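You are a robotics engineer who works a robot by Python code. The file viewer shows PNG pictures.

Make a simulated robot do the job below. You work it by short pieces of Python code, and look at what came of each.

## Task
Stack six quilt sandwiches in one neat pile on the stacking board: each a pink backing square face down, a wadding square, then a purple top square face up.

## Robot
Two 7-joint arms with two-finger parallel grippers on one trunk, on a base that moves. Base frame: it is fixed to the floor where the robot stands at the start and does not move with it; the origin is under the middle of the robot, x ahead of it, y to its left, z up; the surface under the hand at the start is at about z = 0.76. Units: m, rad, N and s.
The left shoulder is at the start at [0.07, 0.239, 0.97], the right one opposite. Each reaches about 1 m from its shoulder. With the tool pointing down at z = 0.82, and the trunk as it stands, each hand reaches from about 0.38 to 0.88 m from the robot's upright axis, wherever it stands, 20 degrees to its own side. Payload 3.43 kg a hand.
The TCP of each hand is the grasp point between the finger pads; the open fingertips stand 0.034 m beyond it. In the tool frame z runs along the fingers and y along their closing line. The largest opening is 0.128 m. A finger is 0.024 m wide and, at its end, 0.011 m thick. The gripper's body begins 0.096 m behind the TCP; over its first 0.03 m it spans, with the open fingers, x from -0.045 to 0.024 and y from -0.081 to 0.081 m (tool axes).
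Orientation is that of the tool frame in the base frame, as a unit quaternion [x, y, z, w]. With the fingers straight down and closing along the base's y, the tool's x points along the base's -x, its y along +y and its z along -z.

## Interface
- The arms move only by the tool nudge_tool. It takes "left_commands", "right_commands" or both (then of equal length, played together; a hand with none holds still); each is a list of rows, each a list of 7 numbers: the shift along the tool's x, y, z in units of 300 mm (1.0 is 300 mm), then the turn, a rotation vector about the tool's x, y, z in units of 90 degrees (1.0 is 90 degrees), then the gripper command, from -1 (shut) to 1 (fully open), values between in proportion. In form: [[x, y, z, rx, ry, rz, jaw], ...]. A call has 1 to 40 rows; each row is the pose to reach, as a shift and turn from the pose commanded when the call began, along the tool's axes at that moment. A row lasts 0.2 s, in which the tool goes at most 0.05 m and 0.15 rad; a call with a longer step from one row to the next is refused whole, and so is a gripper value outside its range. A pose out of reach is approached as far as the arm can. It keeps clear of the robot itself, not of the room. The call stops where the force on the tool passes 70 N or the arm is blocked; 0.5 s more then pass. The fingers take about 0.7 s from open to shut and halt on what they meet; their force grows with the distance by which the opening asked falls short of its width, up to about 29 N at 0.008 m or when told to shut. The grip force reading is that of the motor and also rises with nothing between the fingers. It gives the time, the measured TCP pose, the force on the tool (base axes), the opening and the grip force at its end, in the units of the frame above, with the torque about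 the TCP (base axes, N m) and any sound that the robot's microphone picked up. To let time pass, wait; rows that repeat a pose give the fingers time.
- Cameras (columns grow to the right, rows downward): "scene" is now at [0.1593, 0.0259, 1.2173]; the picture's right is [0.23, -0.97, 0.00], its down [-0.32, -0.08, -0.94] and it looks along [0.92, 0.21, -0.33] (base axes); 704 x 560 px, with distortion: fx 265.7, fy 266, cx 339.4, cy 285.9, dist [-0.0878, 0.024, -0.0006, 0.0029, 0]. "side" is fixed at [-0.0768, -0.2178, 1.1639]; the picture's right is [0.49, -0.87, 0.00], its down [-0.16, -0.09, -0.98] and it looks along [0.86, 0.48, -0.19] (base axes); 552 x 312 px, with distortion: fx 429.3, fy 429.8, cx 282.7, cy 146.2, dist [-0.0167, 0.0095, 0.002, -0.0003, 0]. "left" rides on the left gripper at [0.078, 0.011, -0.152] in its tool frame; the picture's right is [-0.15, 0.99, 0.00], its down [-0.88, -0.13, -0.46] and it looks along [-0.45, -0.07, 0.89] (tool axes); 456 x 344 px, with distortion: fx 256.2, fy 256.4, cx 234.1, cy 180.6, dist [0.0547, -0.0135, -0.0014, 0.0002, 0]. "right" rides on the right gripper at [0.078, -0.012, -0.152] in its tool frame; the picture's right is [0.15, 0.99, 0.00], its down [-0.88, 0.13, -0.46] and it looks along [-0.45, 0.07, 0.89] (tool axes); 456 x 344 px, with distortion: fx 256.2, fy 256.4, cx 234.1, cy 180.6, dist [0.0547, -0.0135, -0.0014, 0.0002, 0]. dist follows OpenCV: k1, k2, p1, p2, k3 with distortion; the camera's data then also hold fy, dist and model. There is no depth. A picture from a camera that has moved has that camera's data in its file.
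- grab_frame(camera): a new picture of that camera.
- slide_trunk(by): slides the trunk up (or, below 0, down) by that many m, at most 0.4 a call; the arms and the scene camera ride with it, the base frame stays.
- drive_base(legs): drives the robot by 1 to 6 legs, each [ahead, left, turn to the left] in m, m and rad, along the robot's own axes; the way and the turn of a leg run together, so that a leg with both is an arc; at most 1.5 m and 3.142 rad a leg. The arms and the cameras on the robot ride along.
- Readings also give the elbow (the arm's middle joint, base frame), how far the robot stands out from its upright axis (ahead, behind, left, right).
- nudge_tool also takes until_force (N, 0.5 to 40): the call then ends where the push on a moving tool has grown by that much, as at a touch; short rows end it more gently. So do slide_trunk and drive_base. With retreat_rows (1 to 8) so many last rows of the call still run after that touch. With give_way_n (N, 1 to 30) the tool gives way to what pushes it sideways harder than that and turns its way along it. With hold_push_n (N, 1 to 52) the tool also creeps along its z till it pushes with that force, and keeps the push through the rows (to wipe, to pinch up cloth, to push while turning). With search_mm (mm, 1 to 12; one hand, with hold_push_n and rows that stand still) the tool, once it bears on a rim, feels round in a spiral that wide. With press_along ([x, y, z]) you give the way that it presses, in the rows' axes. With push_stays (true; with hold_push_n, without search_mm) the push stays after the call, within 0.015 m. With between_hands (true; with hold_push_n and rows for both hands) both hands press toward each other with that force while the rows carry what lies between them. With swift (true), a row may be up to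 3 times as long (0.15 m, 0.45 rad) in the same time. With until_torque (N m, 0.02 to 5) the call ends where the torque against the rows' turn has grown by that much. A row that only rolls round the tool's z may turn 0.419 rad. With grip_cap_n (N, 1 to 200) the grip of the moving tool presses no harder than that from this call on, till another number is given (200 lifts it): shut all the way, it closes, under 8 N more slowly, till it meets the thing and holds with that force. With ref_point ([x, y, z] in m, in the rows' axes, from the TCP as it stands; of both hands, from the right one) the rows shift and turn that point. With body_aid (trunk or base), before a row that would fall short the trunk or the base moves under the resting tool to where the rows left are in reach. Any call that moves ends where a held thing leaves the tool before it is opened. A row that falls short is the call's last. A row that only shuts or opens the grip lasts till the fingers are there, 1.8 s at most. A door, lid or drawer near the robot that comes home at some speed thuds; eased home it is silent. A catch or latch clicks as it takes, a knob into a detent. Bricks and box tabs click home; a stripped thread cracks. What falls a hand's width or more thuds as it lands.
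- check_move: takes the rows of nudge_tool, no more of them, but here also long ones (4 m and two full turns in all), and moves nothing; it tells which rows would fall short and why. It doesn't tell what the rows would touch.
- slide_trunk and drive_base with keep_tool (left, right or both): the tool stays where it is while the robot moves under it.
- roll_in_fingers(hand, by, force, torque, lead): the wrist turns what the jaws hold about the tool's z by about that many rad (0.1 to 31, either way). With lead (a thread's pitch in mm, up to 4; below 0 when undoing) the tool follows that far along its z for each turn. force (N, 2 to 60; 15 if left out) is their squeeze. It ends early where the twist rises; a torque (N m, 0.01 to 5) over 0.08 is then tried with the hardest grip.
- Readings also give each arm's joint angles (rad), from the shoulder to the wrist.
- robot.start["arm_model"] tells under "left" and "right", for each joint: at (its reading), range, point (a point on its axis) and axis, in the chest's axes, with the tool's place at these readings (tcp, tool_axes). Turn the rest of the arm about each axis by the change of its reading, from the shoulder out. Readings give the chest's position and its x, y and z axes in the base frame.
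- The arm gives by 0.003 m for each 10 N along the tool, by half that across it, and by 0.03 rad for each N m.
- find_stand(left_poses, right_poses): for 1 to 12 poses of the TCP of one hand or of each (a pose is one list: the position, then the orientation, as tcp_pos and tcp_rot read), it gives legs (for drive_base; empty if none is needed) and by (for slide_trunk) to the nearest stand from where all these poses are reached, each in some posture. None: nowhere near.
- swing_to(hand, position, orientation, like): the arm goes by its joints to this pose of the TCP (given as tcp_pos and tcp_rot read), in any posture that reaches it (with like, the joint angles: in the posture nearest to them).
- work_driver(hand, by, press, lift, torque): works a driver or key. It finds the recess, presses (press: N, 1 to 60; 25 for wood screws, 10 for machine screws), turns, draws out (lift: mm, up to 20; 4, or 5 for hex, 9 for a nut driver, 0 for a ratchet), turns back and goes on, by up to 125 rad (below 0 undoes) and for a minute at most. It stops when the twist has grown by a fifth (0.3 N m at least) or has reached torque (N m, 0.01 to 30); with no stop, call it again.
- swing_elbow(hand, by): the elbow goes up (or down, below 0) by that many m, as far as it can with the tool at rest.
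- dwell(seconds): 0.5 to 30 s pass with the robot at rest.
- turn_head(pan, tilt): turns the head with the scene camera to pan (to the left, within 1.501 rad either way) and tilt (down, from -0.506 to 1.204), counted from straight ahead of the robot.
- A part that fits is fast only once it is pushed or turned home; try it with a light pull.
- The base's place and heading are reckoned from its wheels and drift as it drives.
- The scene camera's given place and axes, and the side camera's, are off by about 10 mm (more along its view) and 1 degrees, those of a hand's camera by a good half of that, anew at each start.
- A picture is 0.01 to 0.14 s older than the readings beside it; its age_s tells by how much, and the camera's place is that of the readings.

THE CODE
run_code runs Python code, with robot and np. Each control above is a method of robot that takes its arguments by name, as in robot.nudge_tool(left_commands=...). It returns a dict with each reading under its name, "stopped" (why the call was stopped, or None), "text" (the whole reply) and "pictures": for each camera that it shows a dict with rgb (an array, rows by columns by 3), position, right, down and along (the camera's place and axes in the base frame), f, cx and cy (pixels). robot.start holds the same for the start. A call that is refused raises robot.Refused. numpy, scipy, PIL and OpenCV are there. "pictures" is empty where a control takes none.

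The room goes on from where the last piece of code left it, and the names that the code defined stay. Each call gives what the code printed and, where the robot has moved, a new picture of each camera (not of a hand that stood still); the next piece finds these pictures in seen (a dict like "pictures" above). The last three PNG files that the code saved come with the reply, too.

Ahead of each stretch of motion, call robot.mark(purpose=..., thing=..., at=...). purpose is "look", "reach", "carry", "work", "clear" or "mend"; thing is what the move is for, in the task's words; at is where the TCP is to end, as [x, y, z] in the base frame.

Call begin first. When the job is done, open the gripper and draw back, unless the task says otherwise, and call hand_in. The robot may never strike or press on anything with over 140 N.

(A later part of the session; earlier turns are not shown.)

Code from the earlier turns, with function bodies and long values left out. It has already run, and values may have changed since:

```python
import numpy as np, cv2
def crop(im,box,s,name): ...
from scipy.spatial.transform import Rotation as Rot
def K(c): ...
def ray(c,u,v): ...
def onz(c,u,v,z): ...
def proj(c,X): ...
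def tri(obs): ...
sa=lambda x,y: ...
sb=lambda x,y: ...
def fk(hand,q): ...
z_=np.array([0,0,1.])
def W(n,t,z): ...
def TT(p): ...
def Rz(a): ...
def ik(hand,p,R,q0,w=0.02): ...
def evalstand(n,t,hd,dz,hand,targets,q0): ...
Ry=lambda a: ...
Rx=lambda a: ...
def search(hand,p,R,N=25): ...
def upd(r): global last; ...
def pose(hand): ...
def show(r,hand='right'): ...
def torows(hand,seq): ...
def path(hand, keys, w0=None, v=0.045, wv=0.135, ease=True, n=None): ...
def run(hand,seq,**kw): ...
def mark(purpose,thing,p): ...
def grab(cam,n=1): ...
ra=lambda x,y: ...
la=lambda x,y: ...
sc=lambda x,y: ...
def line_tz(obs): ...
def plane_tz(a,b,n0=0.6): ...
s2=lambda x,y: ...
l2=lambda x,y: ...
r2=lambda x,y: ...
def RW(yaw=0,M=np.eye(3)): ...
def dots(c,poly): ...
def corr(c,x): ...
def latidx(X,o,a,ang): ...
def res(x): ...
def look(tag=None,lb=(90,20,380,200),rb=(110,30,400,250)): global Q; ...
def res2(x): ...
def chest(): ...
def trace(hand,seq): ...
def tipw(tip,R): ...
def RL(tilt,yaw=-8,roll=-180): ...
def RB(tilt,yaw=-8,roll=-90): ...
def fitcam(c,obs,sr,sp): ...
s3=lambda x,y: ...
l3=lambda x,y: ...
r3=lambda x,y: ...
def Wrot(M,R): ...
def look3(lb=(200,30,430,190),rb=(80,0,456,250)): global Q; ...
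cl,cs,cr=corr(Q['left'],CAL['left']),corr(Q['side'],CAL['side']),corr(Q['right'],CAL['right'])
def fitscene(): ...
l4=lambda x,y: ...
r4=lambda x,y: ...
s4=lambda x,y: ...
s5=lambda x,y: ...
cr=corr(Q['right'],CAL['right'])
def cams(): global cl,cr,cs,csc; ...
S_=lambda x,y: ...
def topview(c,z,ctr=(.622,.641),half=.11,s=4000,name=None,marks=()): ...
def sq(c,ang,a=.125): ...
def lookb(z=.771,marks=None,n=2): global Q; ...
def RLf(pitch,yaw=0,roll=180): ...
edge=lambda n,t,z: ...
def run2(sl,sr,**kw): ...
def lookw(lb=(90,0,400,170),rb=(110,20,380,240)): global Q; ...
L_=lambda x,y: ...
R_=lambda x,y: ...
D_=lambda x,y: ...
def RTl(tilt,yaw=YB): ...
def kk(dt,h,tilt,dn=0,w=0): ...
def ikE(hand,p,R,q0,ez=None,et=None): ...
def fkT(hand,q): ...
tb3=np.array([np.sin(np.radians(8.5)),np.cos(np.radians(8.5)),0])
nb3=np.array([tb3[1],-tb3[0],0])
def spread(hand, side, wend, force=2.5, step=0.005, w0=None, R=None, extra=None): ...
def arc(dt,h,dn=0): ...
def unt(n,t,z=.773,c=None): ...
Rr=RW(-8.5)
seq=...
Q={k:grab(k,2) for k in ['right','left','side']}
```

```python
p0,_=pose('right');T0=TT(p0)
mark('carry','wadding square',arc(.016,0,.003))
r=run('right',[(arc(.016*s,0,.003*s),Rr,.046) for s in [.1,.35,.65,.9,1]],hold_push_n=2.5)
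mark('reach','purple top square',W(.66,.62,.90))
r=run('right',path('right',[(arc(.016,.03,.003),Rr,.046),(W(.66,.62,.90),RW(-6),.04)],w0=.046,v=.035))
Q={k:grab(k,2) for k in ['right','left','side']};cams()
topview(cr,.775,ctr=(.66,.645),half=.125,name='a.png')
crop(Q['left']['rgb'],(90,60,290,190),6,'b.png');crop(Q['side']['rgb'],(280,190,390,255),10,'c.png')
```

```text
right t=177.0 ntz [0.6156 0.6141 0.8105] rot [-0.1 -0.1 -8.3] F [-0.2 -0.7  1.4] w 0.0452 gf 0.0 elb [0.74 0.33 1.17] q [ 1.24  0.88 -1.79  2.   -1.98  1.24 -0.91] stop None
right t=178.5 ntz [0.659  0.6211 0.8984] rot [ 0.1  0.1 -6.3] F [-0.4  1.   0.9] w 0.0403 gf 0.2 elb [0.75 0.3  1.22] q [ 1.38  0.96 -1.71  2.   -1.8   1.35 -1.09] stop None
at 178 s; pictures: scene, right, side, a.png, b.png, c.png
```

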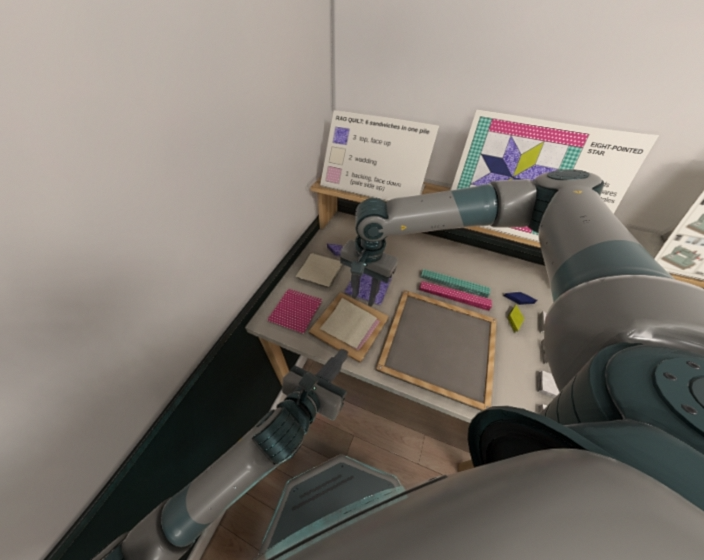

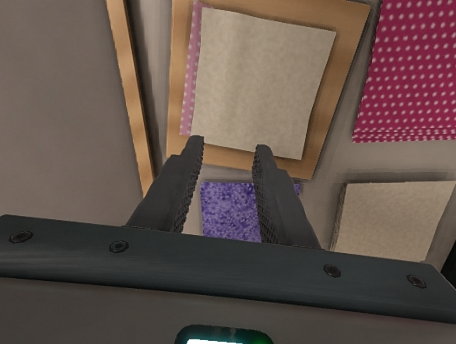

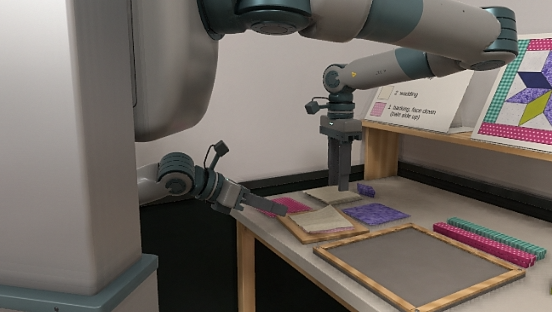

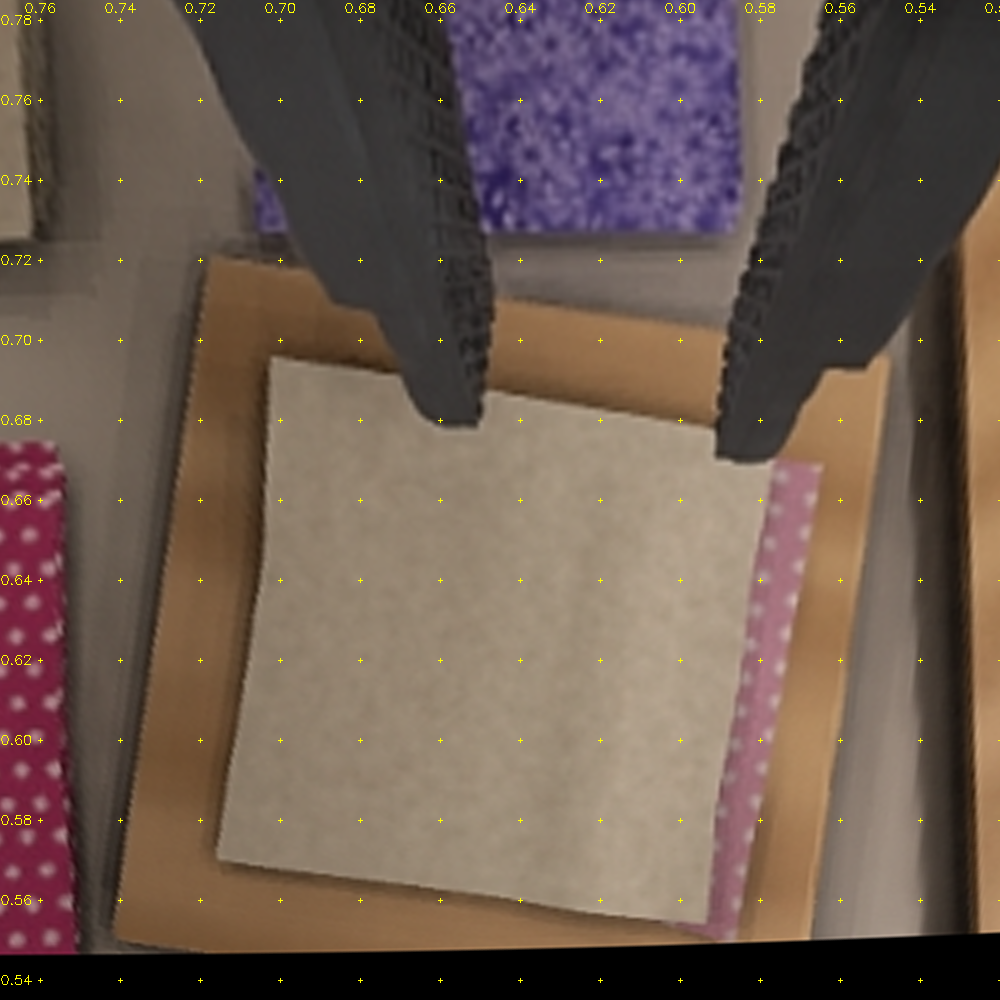

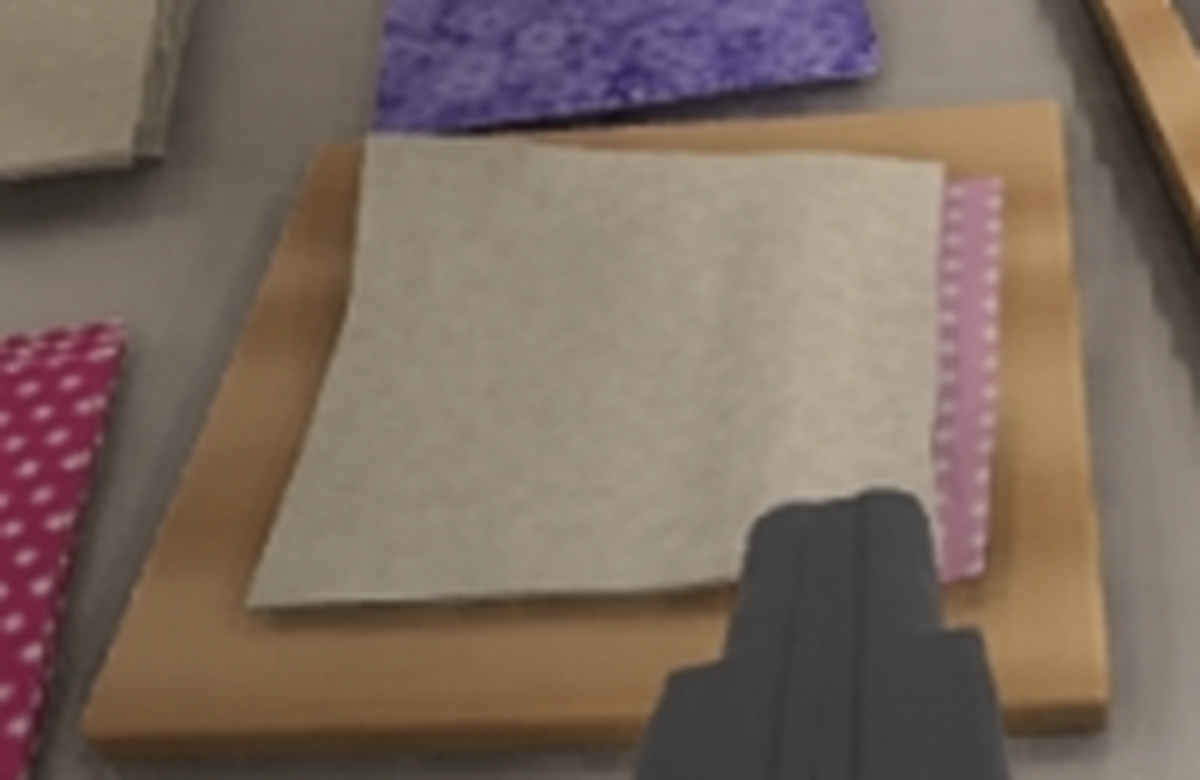

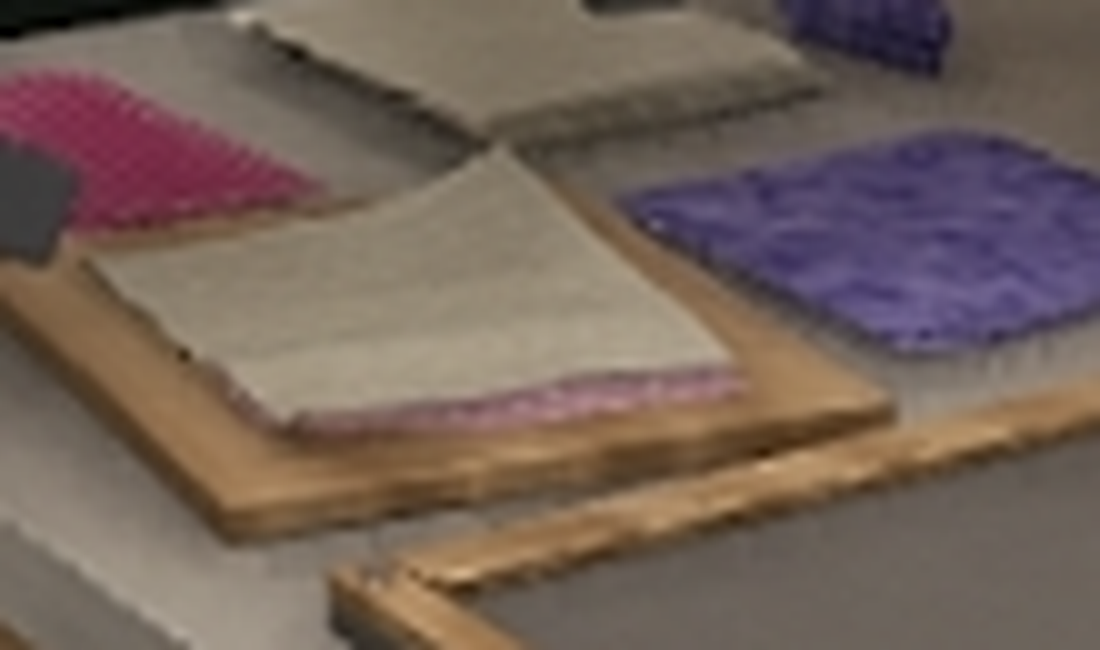

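```python
print('board corners in side crop', ((proj(cs,[W(.550,.747,.771),W(.7245,.720,.771),W(.698,.544,.771),W(.5235,.571,.771)])-[280,190])*10).round())
for X in [(.688,.683,.772),(.688,.683,.782),(.6655,.5655,.772)]:
    print(X,((proj(cs,W(*X))[0]-[270,170])*9).round())
def unt(n,t,z,c=None): return proj(c or cr,W(n,t,z))[0]
for (n,t),(u,v),(us,vs) in [((.6958,.7025),(366,135),(497,145)),((.570,.716),(246,607),(82,262)),((.669,.5645),(1003,178),(750,378))]:
    a=unt(n,t,.775);X,e=tri([(cr,a[0],a[1]),(cl,90+u/6-.42,60+v/6-.42)]);X2,e2=tri([(cr,a[0],a[1]),(cs,280+us/10-.45,190+vs/10-.45)]);print(TT(X).round(4),e,TT(X2).round(4),e2)
crop(Q['scene']['rgb'] if False else grab('scene',4)['rgb'],(300,275,400,370),10,'a.png')
```

```text
board corners in side crop [[-41. 247.]
 [552. 160.]
 [885. 381.]
 [213. 495.]]
(0.688, 0.683, 0.772) [559. 377.]
(0.688, 0.683, 0.782) [559. 345.]
(0.6655, 0.5655, 0.772) [741. 518.]
[0.689  0.6987 0.792 ] [0.0012, 0.0012] [0.6897 0.6984 0.7894] [0.0004, 0.0004]
[0.5699 0.7168 0.7768] [0.0014, 0.0014] [0.5697 0.7166 0.7736] [0.0002, 0.0002]
[0.6694 0.5646 0.7738] [0.0003, 0.0003] [0.6703 0.5637 0.772 ] [0.0004, 0.0004]
at 178 s; pictures: a.png
```

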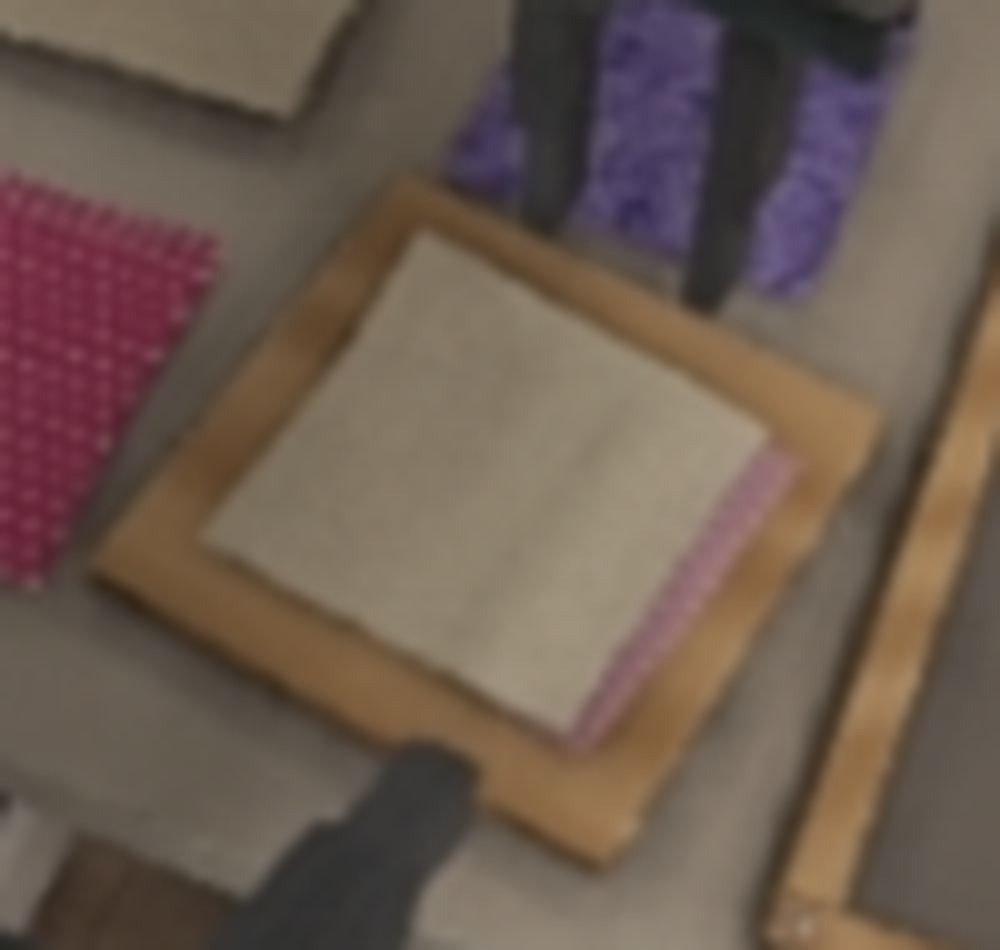

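```python
def tilty(R,deg): return Rot.from_rotvec(np.cross(R[:,1],z_)*np.radians(deg)).as_matrix()@R   # raise the +y finger
Rd=tilty(RW(-53),.8);yd=TT(Rd[:,1]);c0=np.array([.624,.646,.810])+yd*.0075
mark('mend','wadding square',W(*c0))
seq=path('right',[(W(*c0)+z_*.03,Rd,.025),(W(*c0)+z_*.005,Rd,.025)],v=.03);trace('right',seq)
r=run('right',seq)
r=run('right',[(W(*c0)-z_*.005,Rd,.025)],until_force=1.5)
r=spread('right',+1,.078,force=3,R=Rd,w0=.025,step=.006)
Q={k:grab(k,2) for k in ['right','left','side']};cams()
topview(cr,.775,ctr=(.622,.645),name='a.png')
crop(Q['left']['rgb'],(90,60,290,190),6,'b.png');crop(Q['side']['rgb'],(280,190,390,255),10,'c.png')
```

```text
0 0.0 [ 1.37  0.93 -1.71  1.99 -1.8   1.35 -0.99] elb [0.75 0.31 1.21] wr [0.65 0.63 1.13]
3 0.0 [ 1.32  0.87 -1.69  1.97 -1.85  1.35 -0.54] elb [0.75 0.33 1.19] wr [0.63 0.64 1.11]
6 0.0 [ 1.22  0.83 -1.68  1.91 -1.94  1.31 -0.2 ] elb [0.74 0.34 1.16] wr [0.63 0.65 1.07]
7 0.0 [ 1.2   0.82 -1.69  1.89 -1.96  1.29 -0.2 ] elb [0.74 0.35 1.16] wr [0.63 0.65 1.05]
right t=180.6 ntz [0.632  0.6513 0.8152] rot [  0.7  -0.7 -52.7] F [-0.3 -0.4 -0.2] w 0.0247 gf 0.0 elb [0.74 0.35 1.16] q [ 1.22  0.82 -1.71  1.9  -1.96  1.28 -0.2 ] stop None
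right t=181.8 ntz [0.6302 0.6502 0.81  ] rot [  0.7  -0.4 -52.9] F [0.4 0.3 2.9] w 0.0244 gf 0.0 elb [0.74 0.35 1.16] q [ 1.21  0.82 -1.71  1.89 -1.96  1.28 -0.2 ] stop stopped in row 1 (right hand): the force on the tool changed by as much as was asked; the commanded pose now lies on the row's line, as far along as the tool got
right t=188.7 ntz [0.6503 0.6661 0.8103] rot [  0.3  -0.3 -53.1] F [-1.  -1.4  3. ] w 0.0784 gf 0.6 elb [0.74 0.36 1.16] q [ 1.22  0.8  -1.7   1.8  -1.92  1.27 -0.27] stop None
at 189 s; pictures: scene, right, side, a.png, b.png, c.png
```

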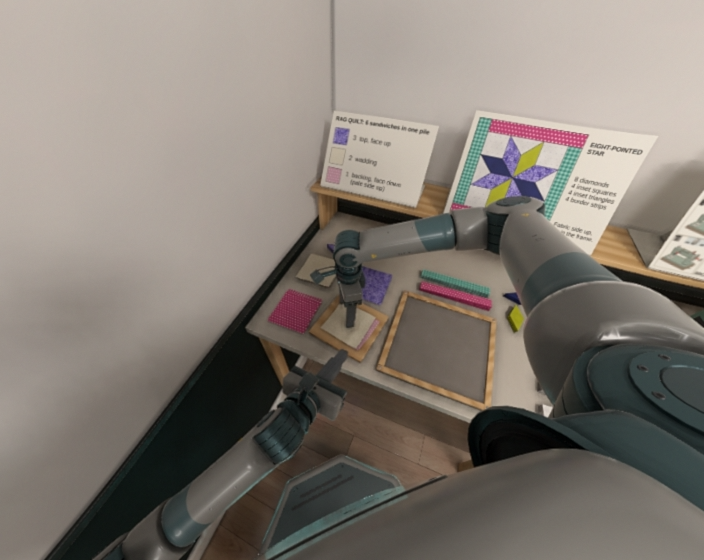

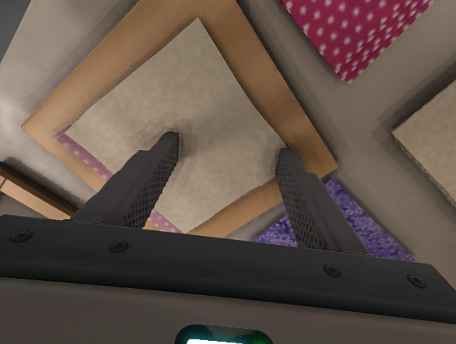

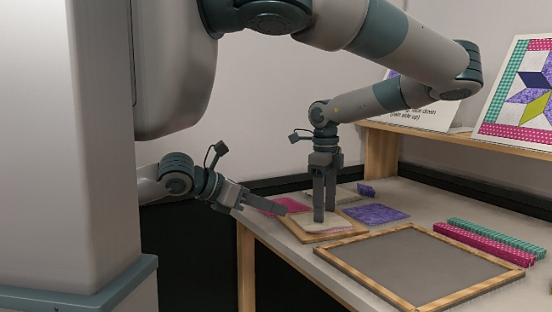

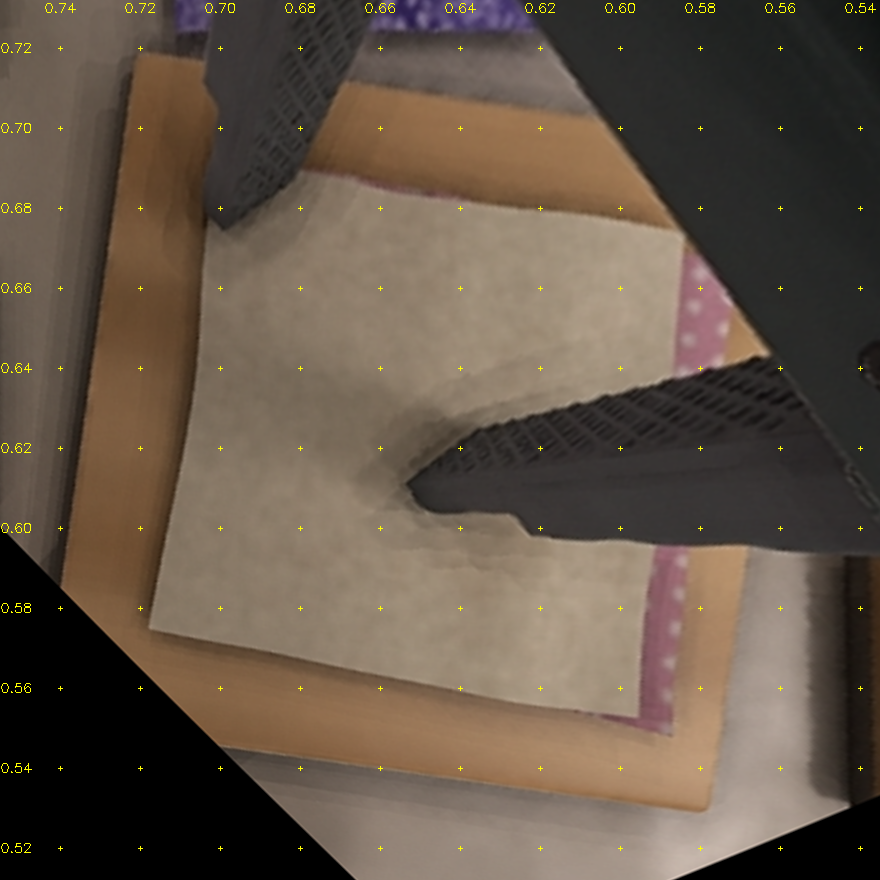

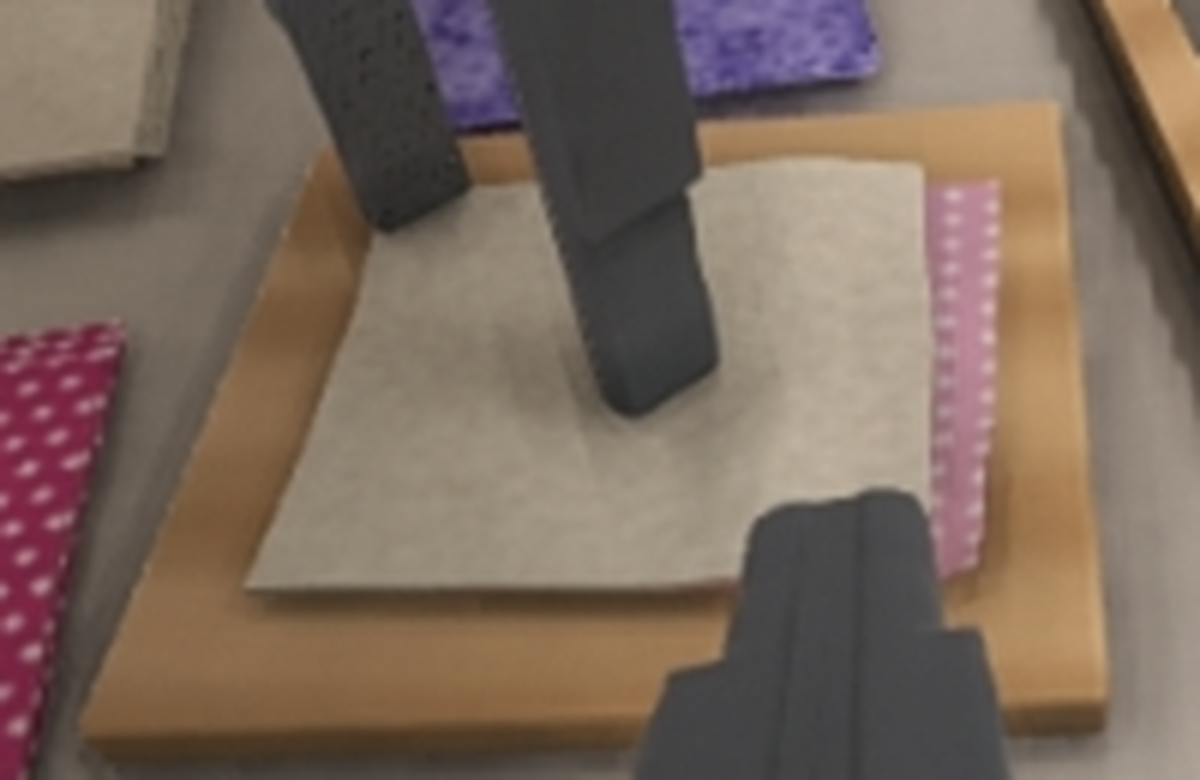

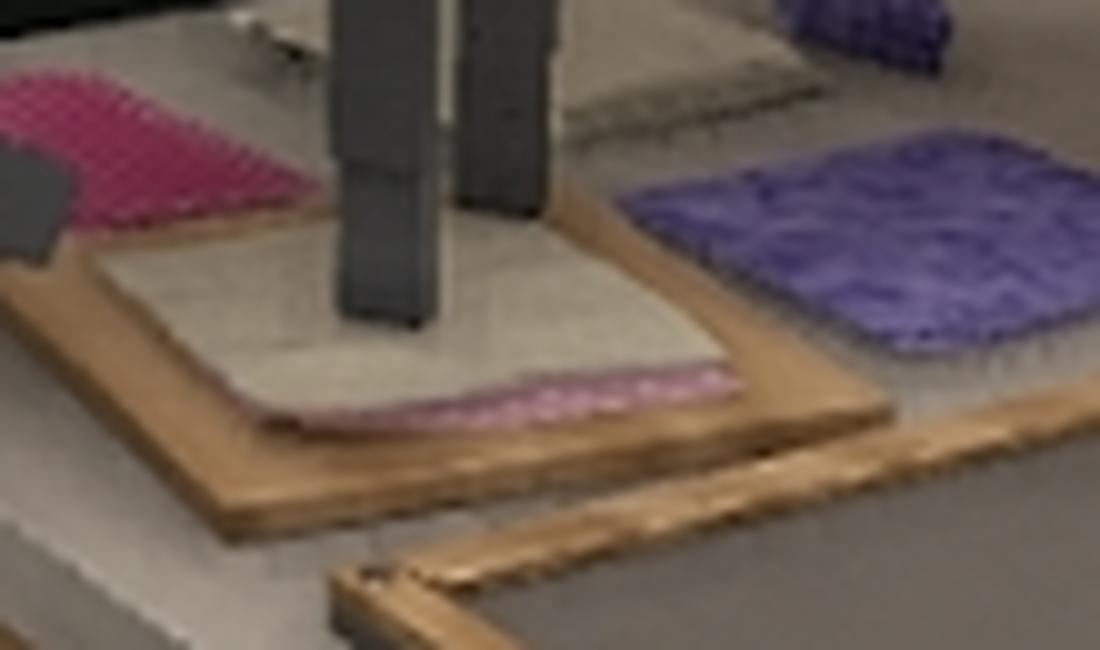

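```python
p0,Rq=pose('right')
mark('reach','purple top square',W(.79,.614,.802))
seq=path('right',[(p0+z_*.025,Rq,.078),(W(.72,.635,.875),RW(-25),.055),(W(.775,.616,.86),RW(0),.042)],v=.04);trace('right',seq)
r=run('right',seq)
Q={k:grab(k,2) for k in ['right','left','side']};cams()
topview(cr,.767,ctr=(.79,.645),name='a.png')
crop(Q['left']['rgb'],(90,10,290,190),6,'b.png');crop(Q['side']['rgb'],(280,190,420,255),9,'c.png')
```

```text
0 0.0 [ 1.25  0.81 -1.68  1.83 -1.89  1.3  -0.26] elb [0.74 0.36 1.17] wr [0.65 0.67 1.07]
3 0.0 [ 1.33  0.91 -1.69  1.81 -1.8   1.31 -0.76] elb [0.75 0.32 1.2 ] wr [0.7  0.64 1.11]
6 0.0 [ 1.34  0.96 -1.7   1.71 -1.75  1.28 -1.3 ] elb [0.75 0.3  1.21] wr [0.75 0.62 1.11]
8 0.0 [ 1.33  0.97 -1.71  1.64 -1.73  1.25 -1.55] elb [0.75 0.3  1.21] wr [0.77 0.62 1.1 ]
right t=191.3 ntz [0.7742 0.6158 0.8596] rot [ 0.5 -0.2  0.1] F [-0.6  0.6 -0.4] w 0.0418 gf 0.0 elb [0.75 0.29 1.21] q [ 1.33  0.97 -1.7   1.66 -1.74  1.24 -1.55] stop None
at 191 s; pictures: scene, right, side, a.png, b.png, c.png
```

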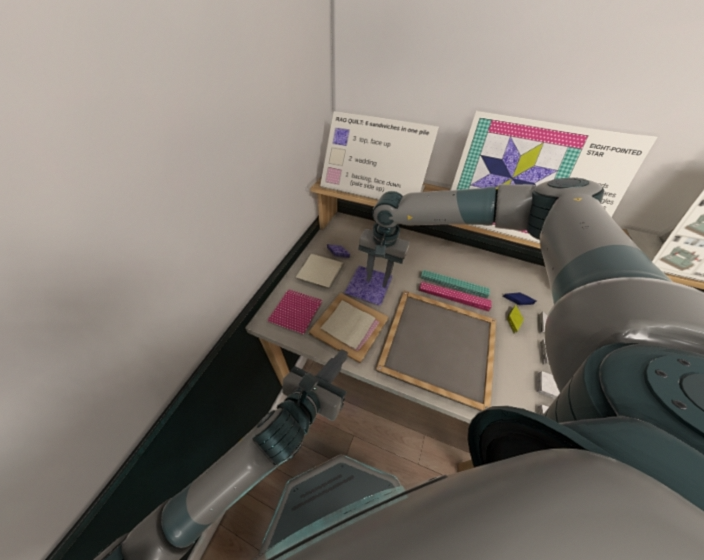

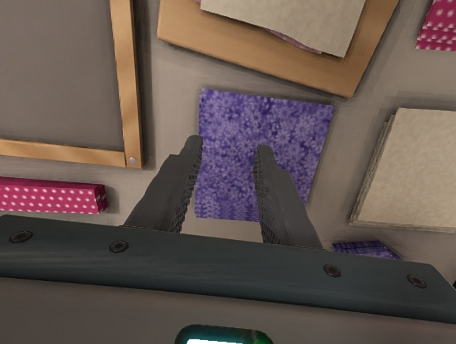

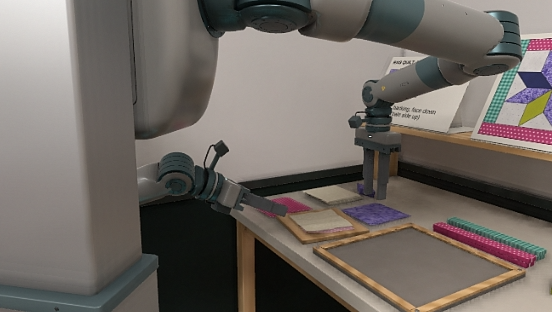

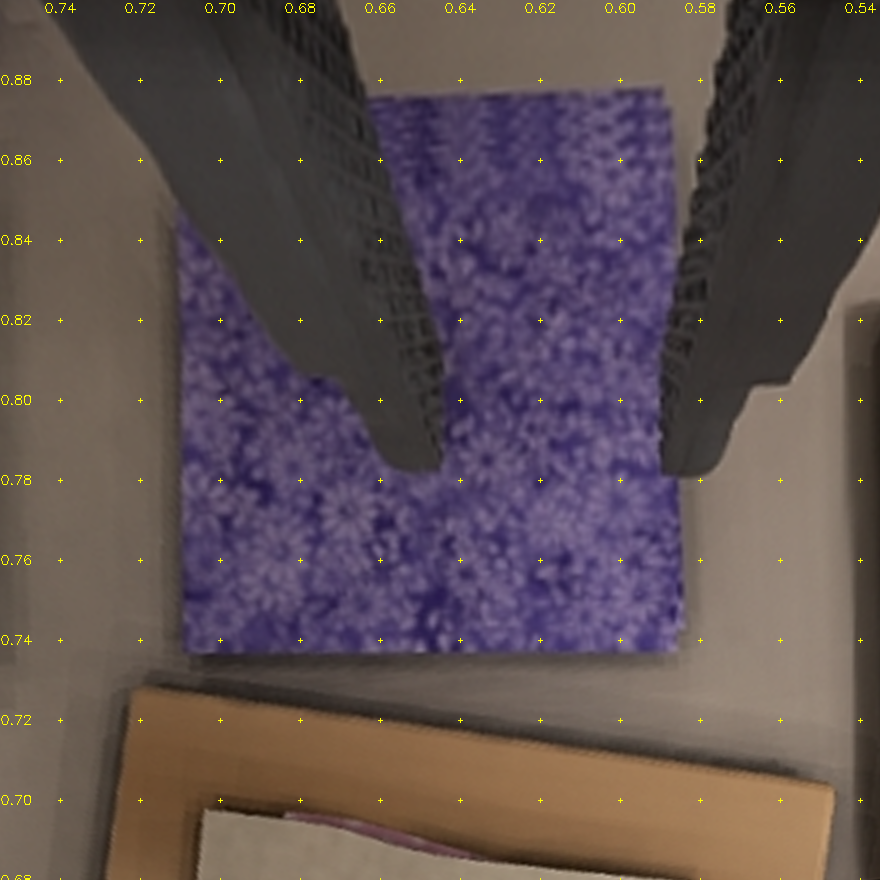

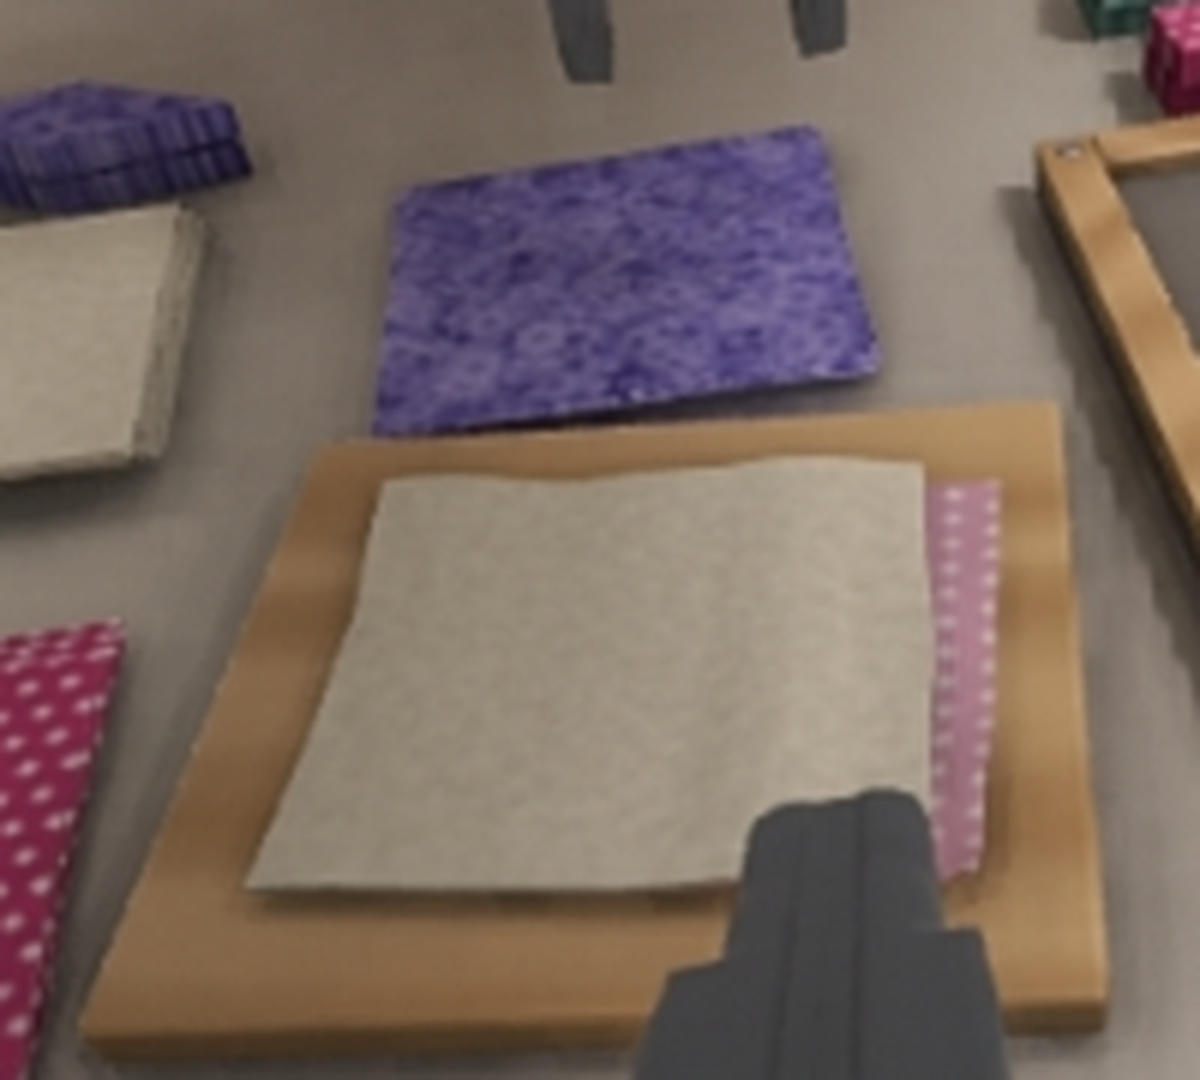

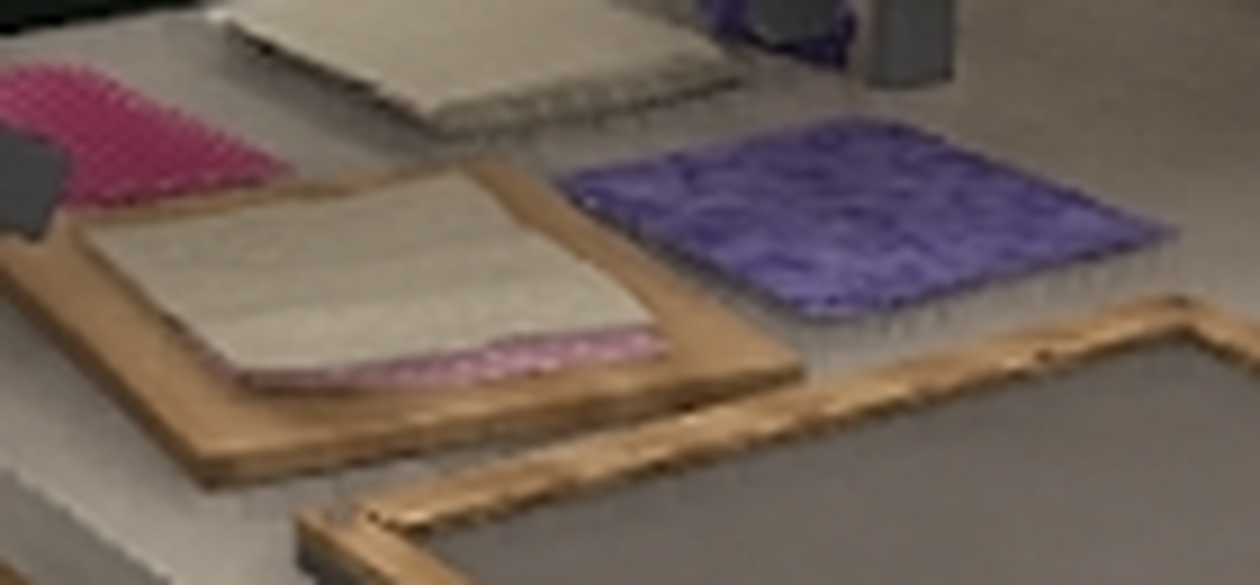

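```python
crop(Q['right']['rgb'],(200,0,380,100),7,'d.png')
def pinch(c,R,w,force,side=-1,hand='right',above=.005,v=.03,via=()):
    pe=W(*c)
    r=run(hand,path(hand,list(via)+[(pe+z_*.02,R,w),(pe+z_*above,R,w)],v=v))
    r=run(hand,[(pe-z_*.006,R,w)],until_force=1.5)
    assert r['stopped'] and 'force on the tool changed' in r['stopped']
    p0,_=pose(hand);p0=np.r_[pe[:2],p0[2]];y=R[:,1]
    n=int(np.ceil((w-.006)/.0055));ws=list(np.linspace(w,.006,n+1))+[0]
    sh=[-side*(w-max(x,.003))/2 for x in ws];sh=sh[1:]+[sh[-1]+.0005*-side]
    r=run(hand,[(p0+y*s,R,x) for s,x in zip(sh,ws)],hold_push_n=force)
    return r
mark('reach','purple top square',W(.796,.617,.801))
r=pinch((.796,.617,.801),RW(0),.042,3.2)
Q={k:grab(k,2) for k in ['right','left','side']};cams()
topview(cr,.767,ctr=(.79,.645),name='a.png')
crop(Q['left']['rgb'],(130,10,260,100),9,'b.png')
```

```text
right t=192.6 ntz [0.797  0.6179 0.8054] rot [-0.1 -0.   0.2] F [ 0.7 -0.   0.4] w 0.0418 gf 0.0 elb [0.74 0.31 1.18] q [ 1.25  0.92 -1.71  1.49 -1.75  1.17 -1.64] stop None
right t=193.8 ntz [0.7971 0.6166 0.7994] rot [-0.1  0.2  0.1] F [-0.5 -0.3  1.1] w 0.0418 gf 0.1 elb [0.74 0.31 1.18] q [ 1.24  0.91 -1.71  1.48 -1.75  1.16 -1.64] stop stopped in row 1 (right hand): the force on the tool changed by as much as was asked; the commanded pose now lies on the row's line, as far along as the tool got
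right t=200.6 ntz [0.7962 0.6378 0.7984] rot [ 0.  0. -0.] F [-0.2 -0.   2.7] w 0.0024 gf 4.1 elb [0.74 0.33 1.18] q [ 1.24  0.87 -1.7   1.44 -1.75  1.17 -1.64] stop None
at 201 s; pictures: scene, right, side, d.png, a.png, b.png
```

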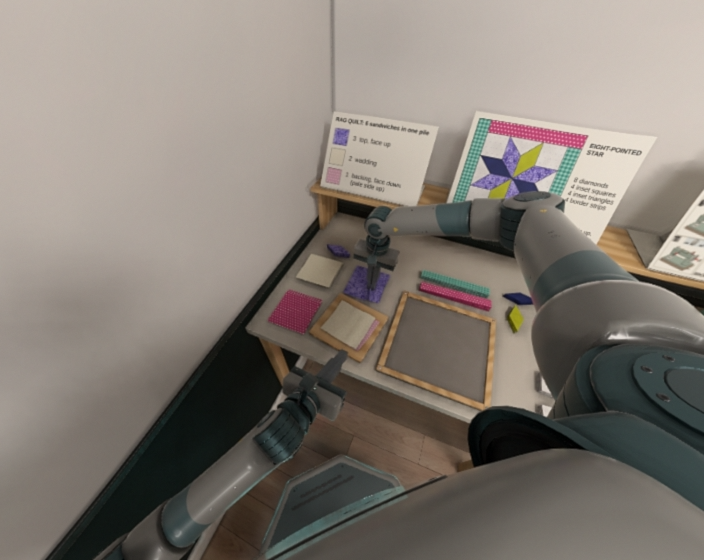

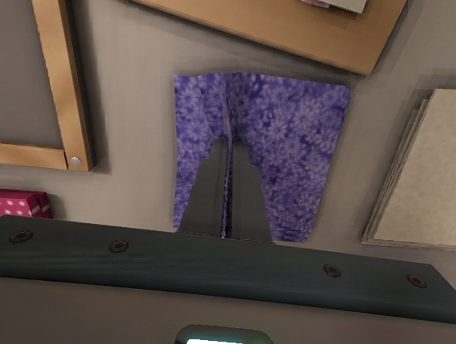

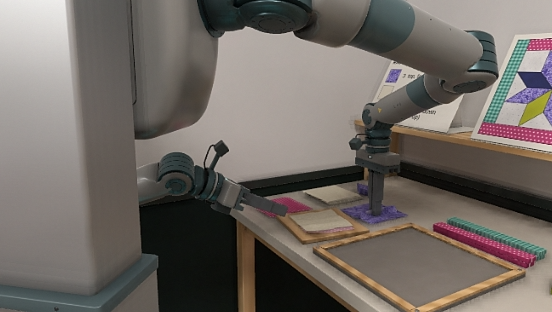

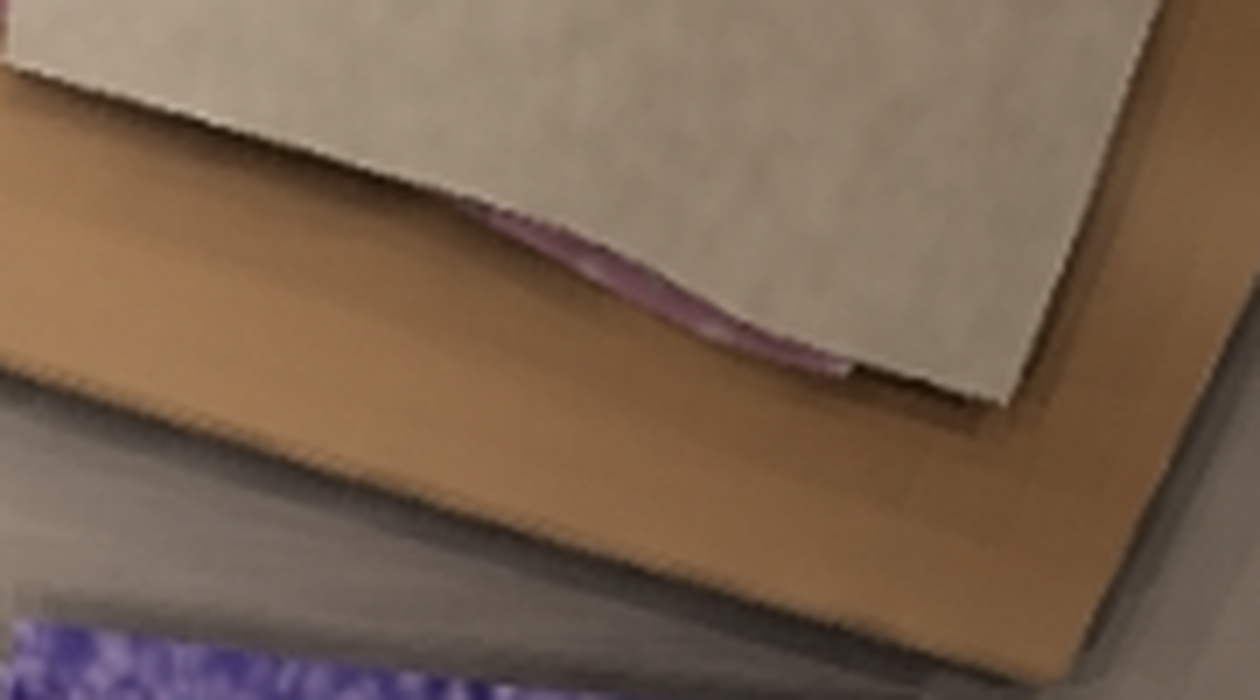

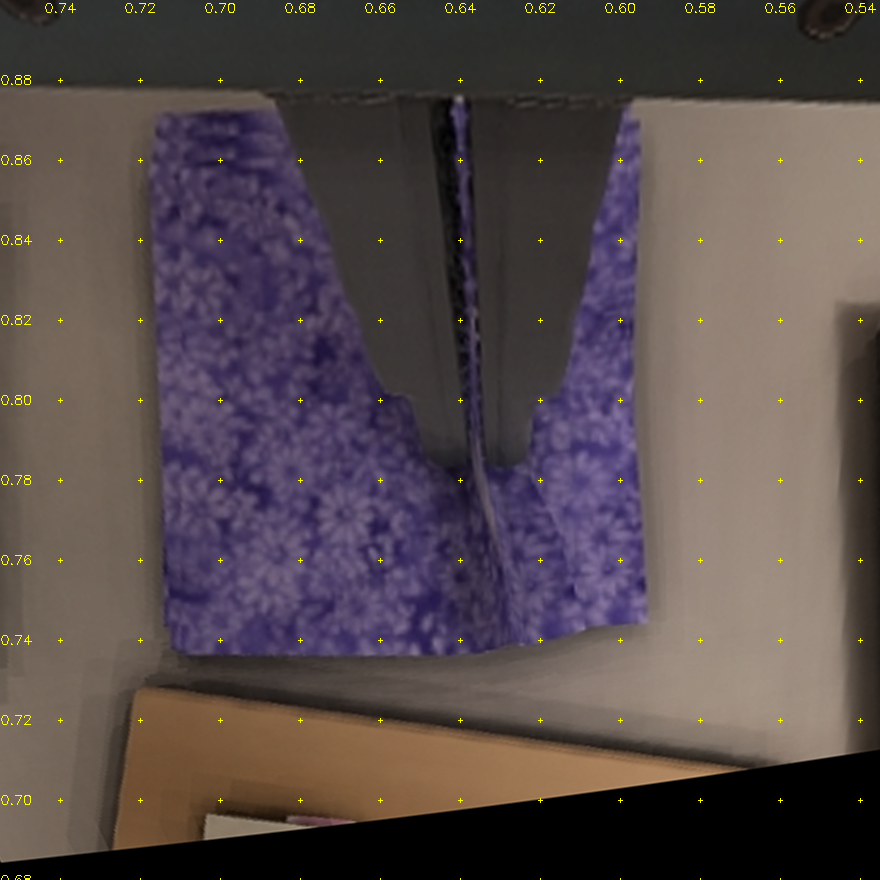

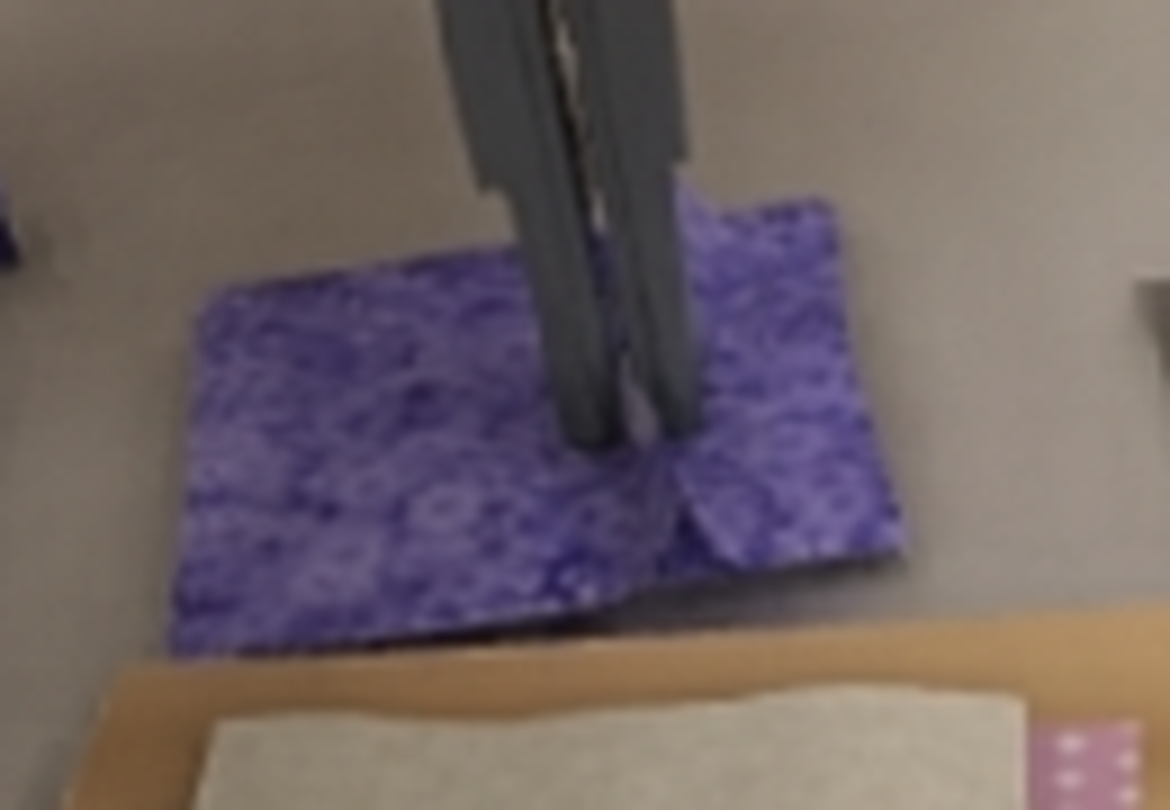

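```python
SC=np.array([.623,.643,0]);Rs=RW(-8)
def st(dt,z,dn=0): return W(*(SC+tb3*dt+nb3*dn+[0,0,z]))
mark('carry','purple top square',st(.045,.897))
seq=path('right',[(W(.796,.645,.835),RW(0),0),(W(.785,.668,.89),RW(0),0),(W(.72,.68,.902),RW(-4),0),(st(.045,.897),Rs,0)],w0=0,v=.028)
r=run('right',seq)
Q={k:grab(k,2) for k in ['right','left','side']};cams()
crop(Q['right']['rgb'],(120,40,360,230),5,'a.png')
crop(Q['left']['rgb'],(70,0,290,190),5,'b.png');crop(Q['side']['rgb'],(270,150,420,255),8,'c.png')
```

```text
right t=203.3 ntz [0.6308 0.6872 0.8973] rot [ 0.  -0.5 -8.2] F [0.  0.5 0.1] w 0.0024 gf 4.3 elb [0.74 0.38 1.21] q [ 1.37  0.78 -1.68  1.9  -1.8   1.38 -0.97] stop None
at 203 s; pictures: scene, right, side, a.png, b.png, c.png
```

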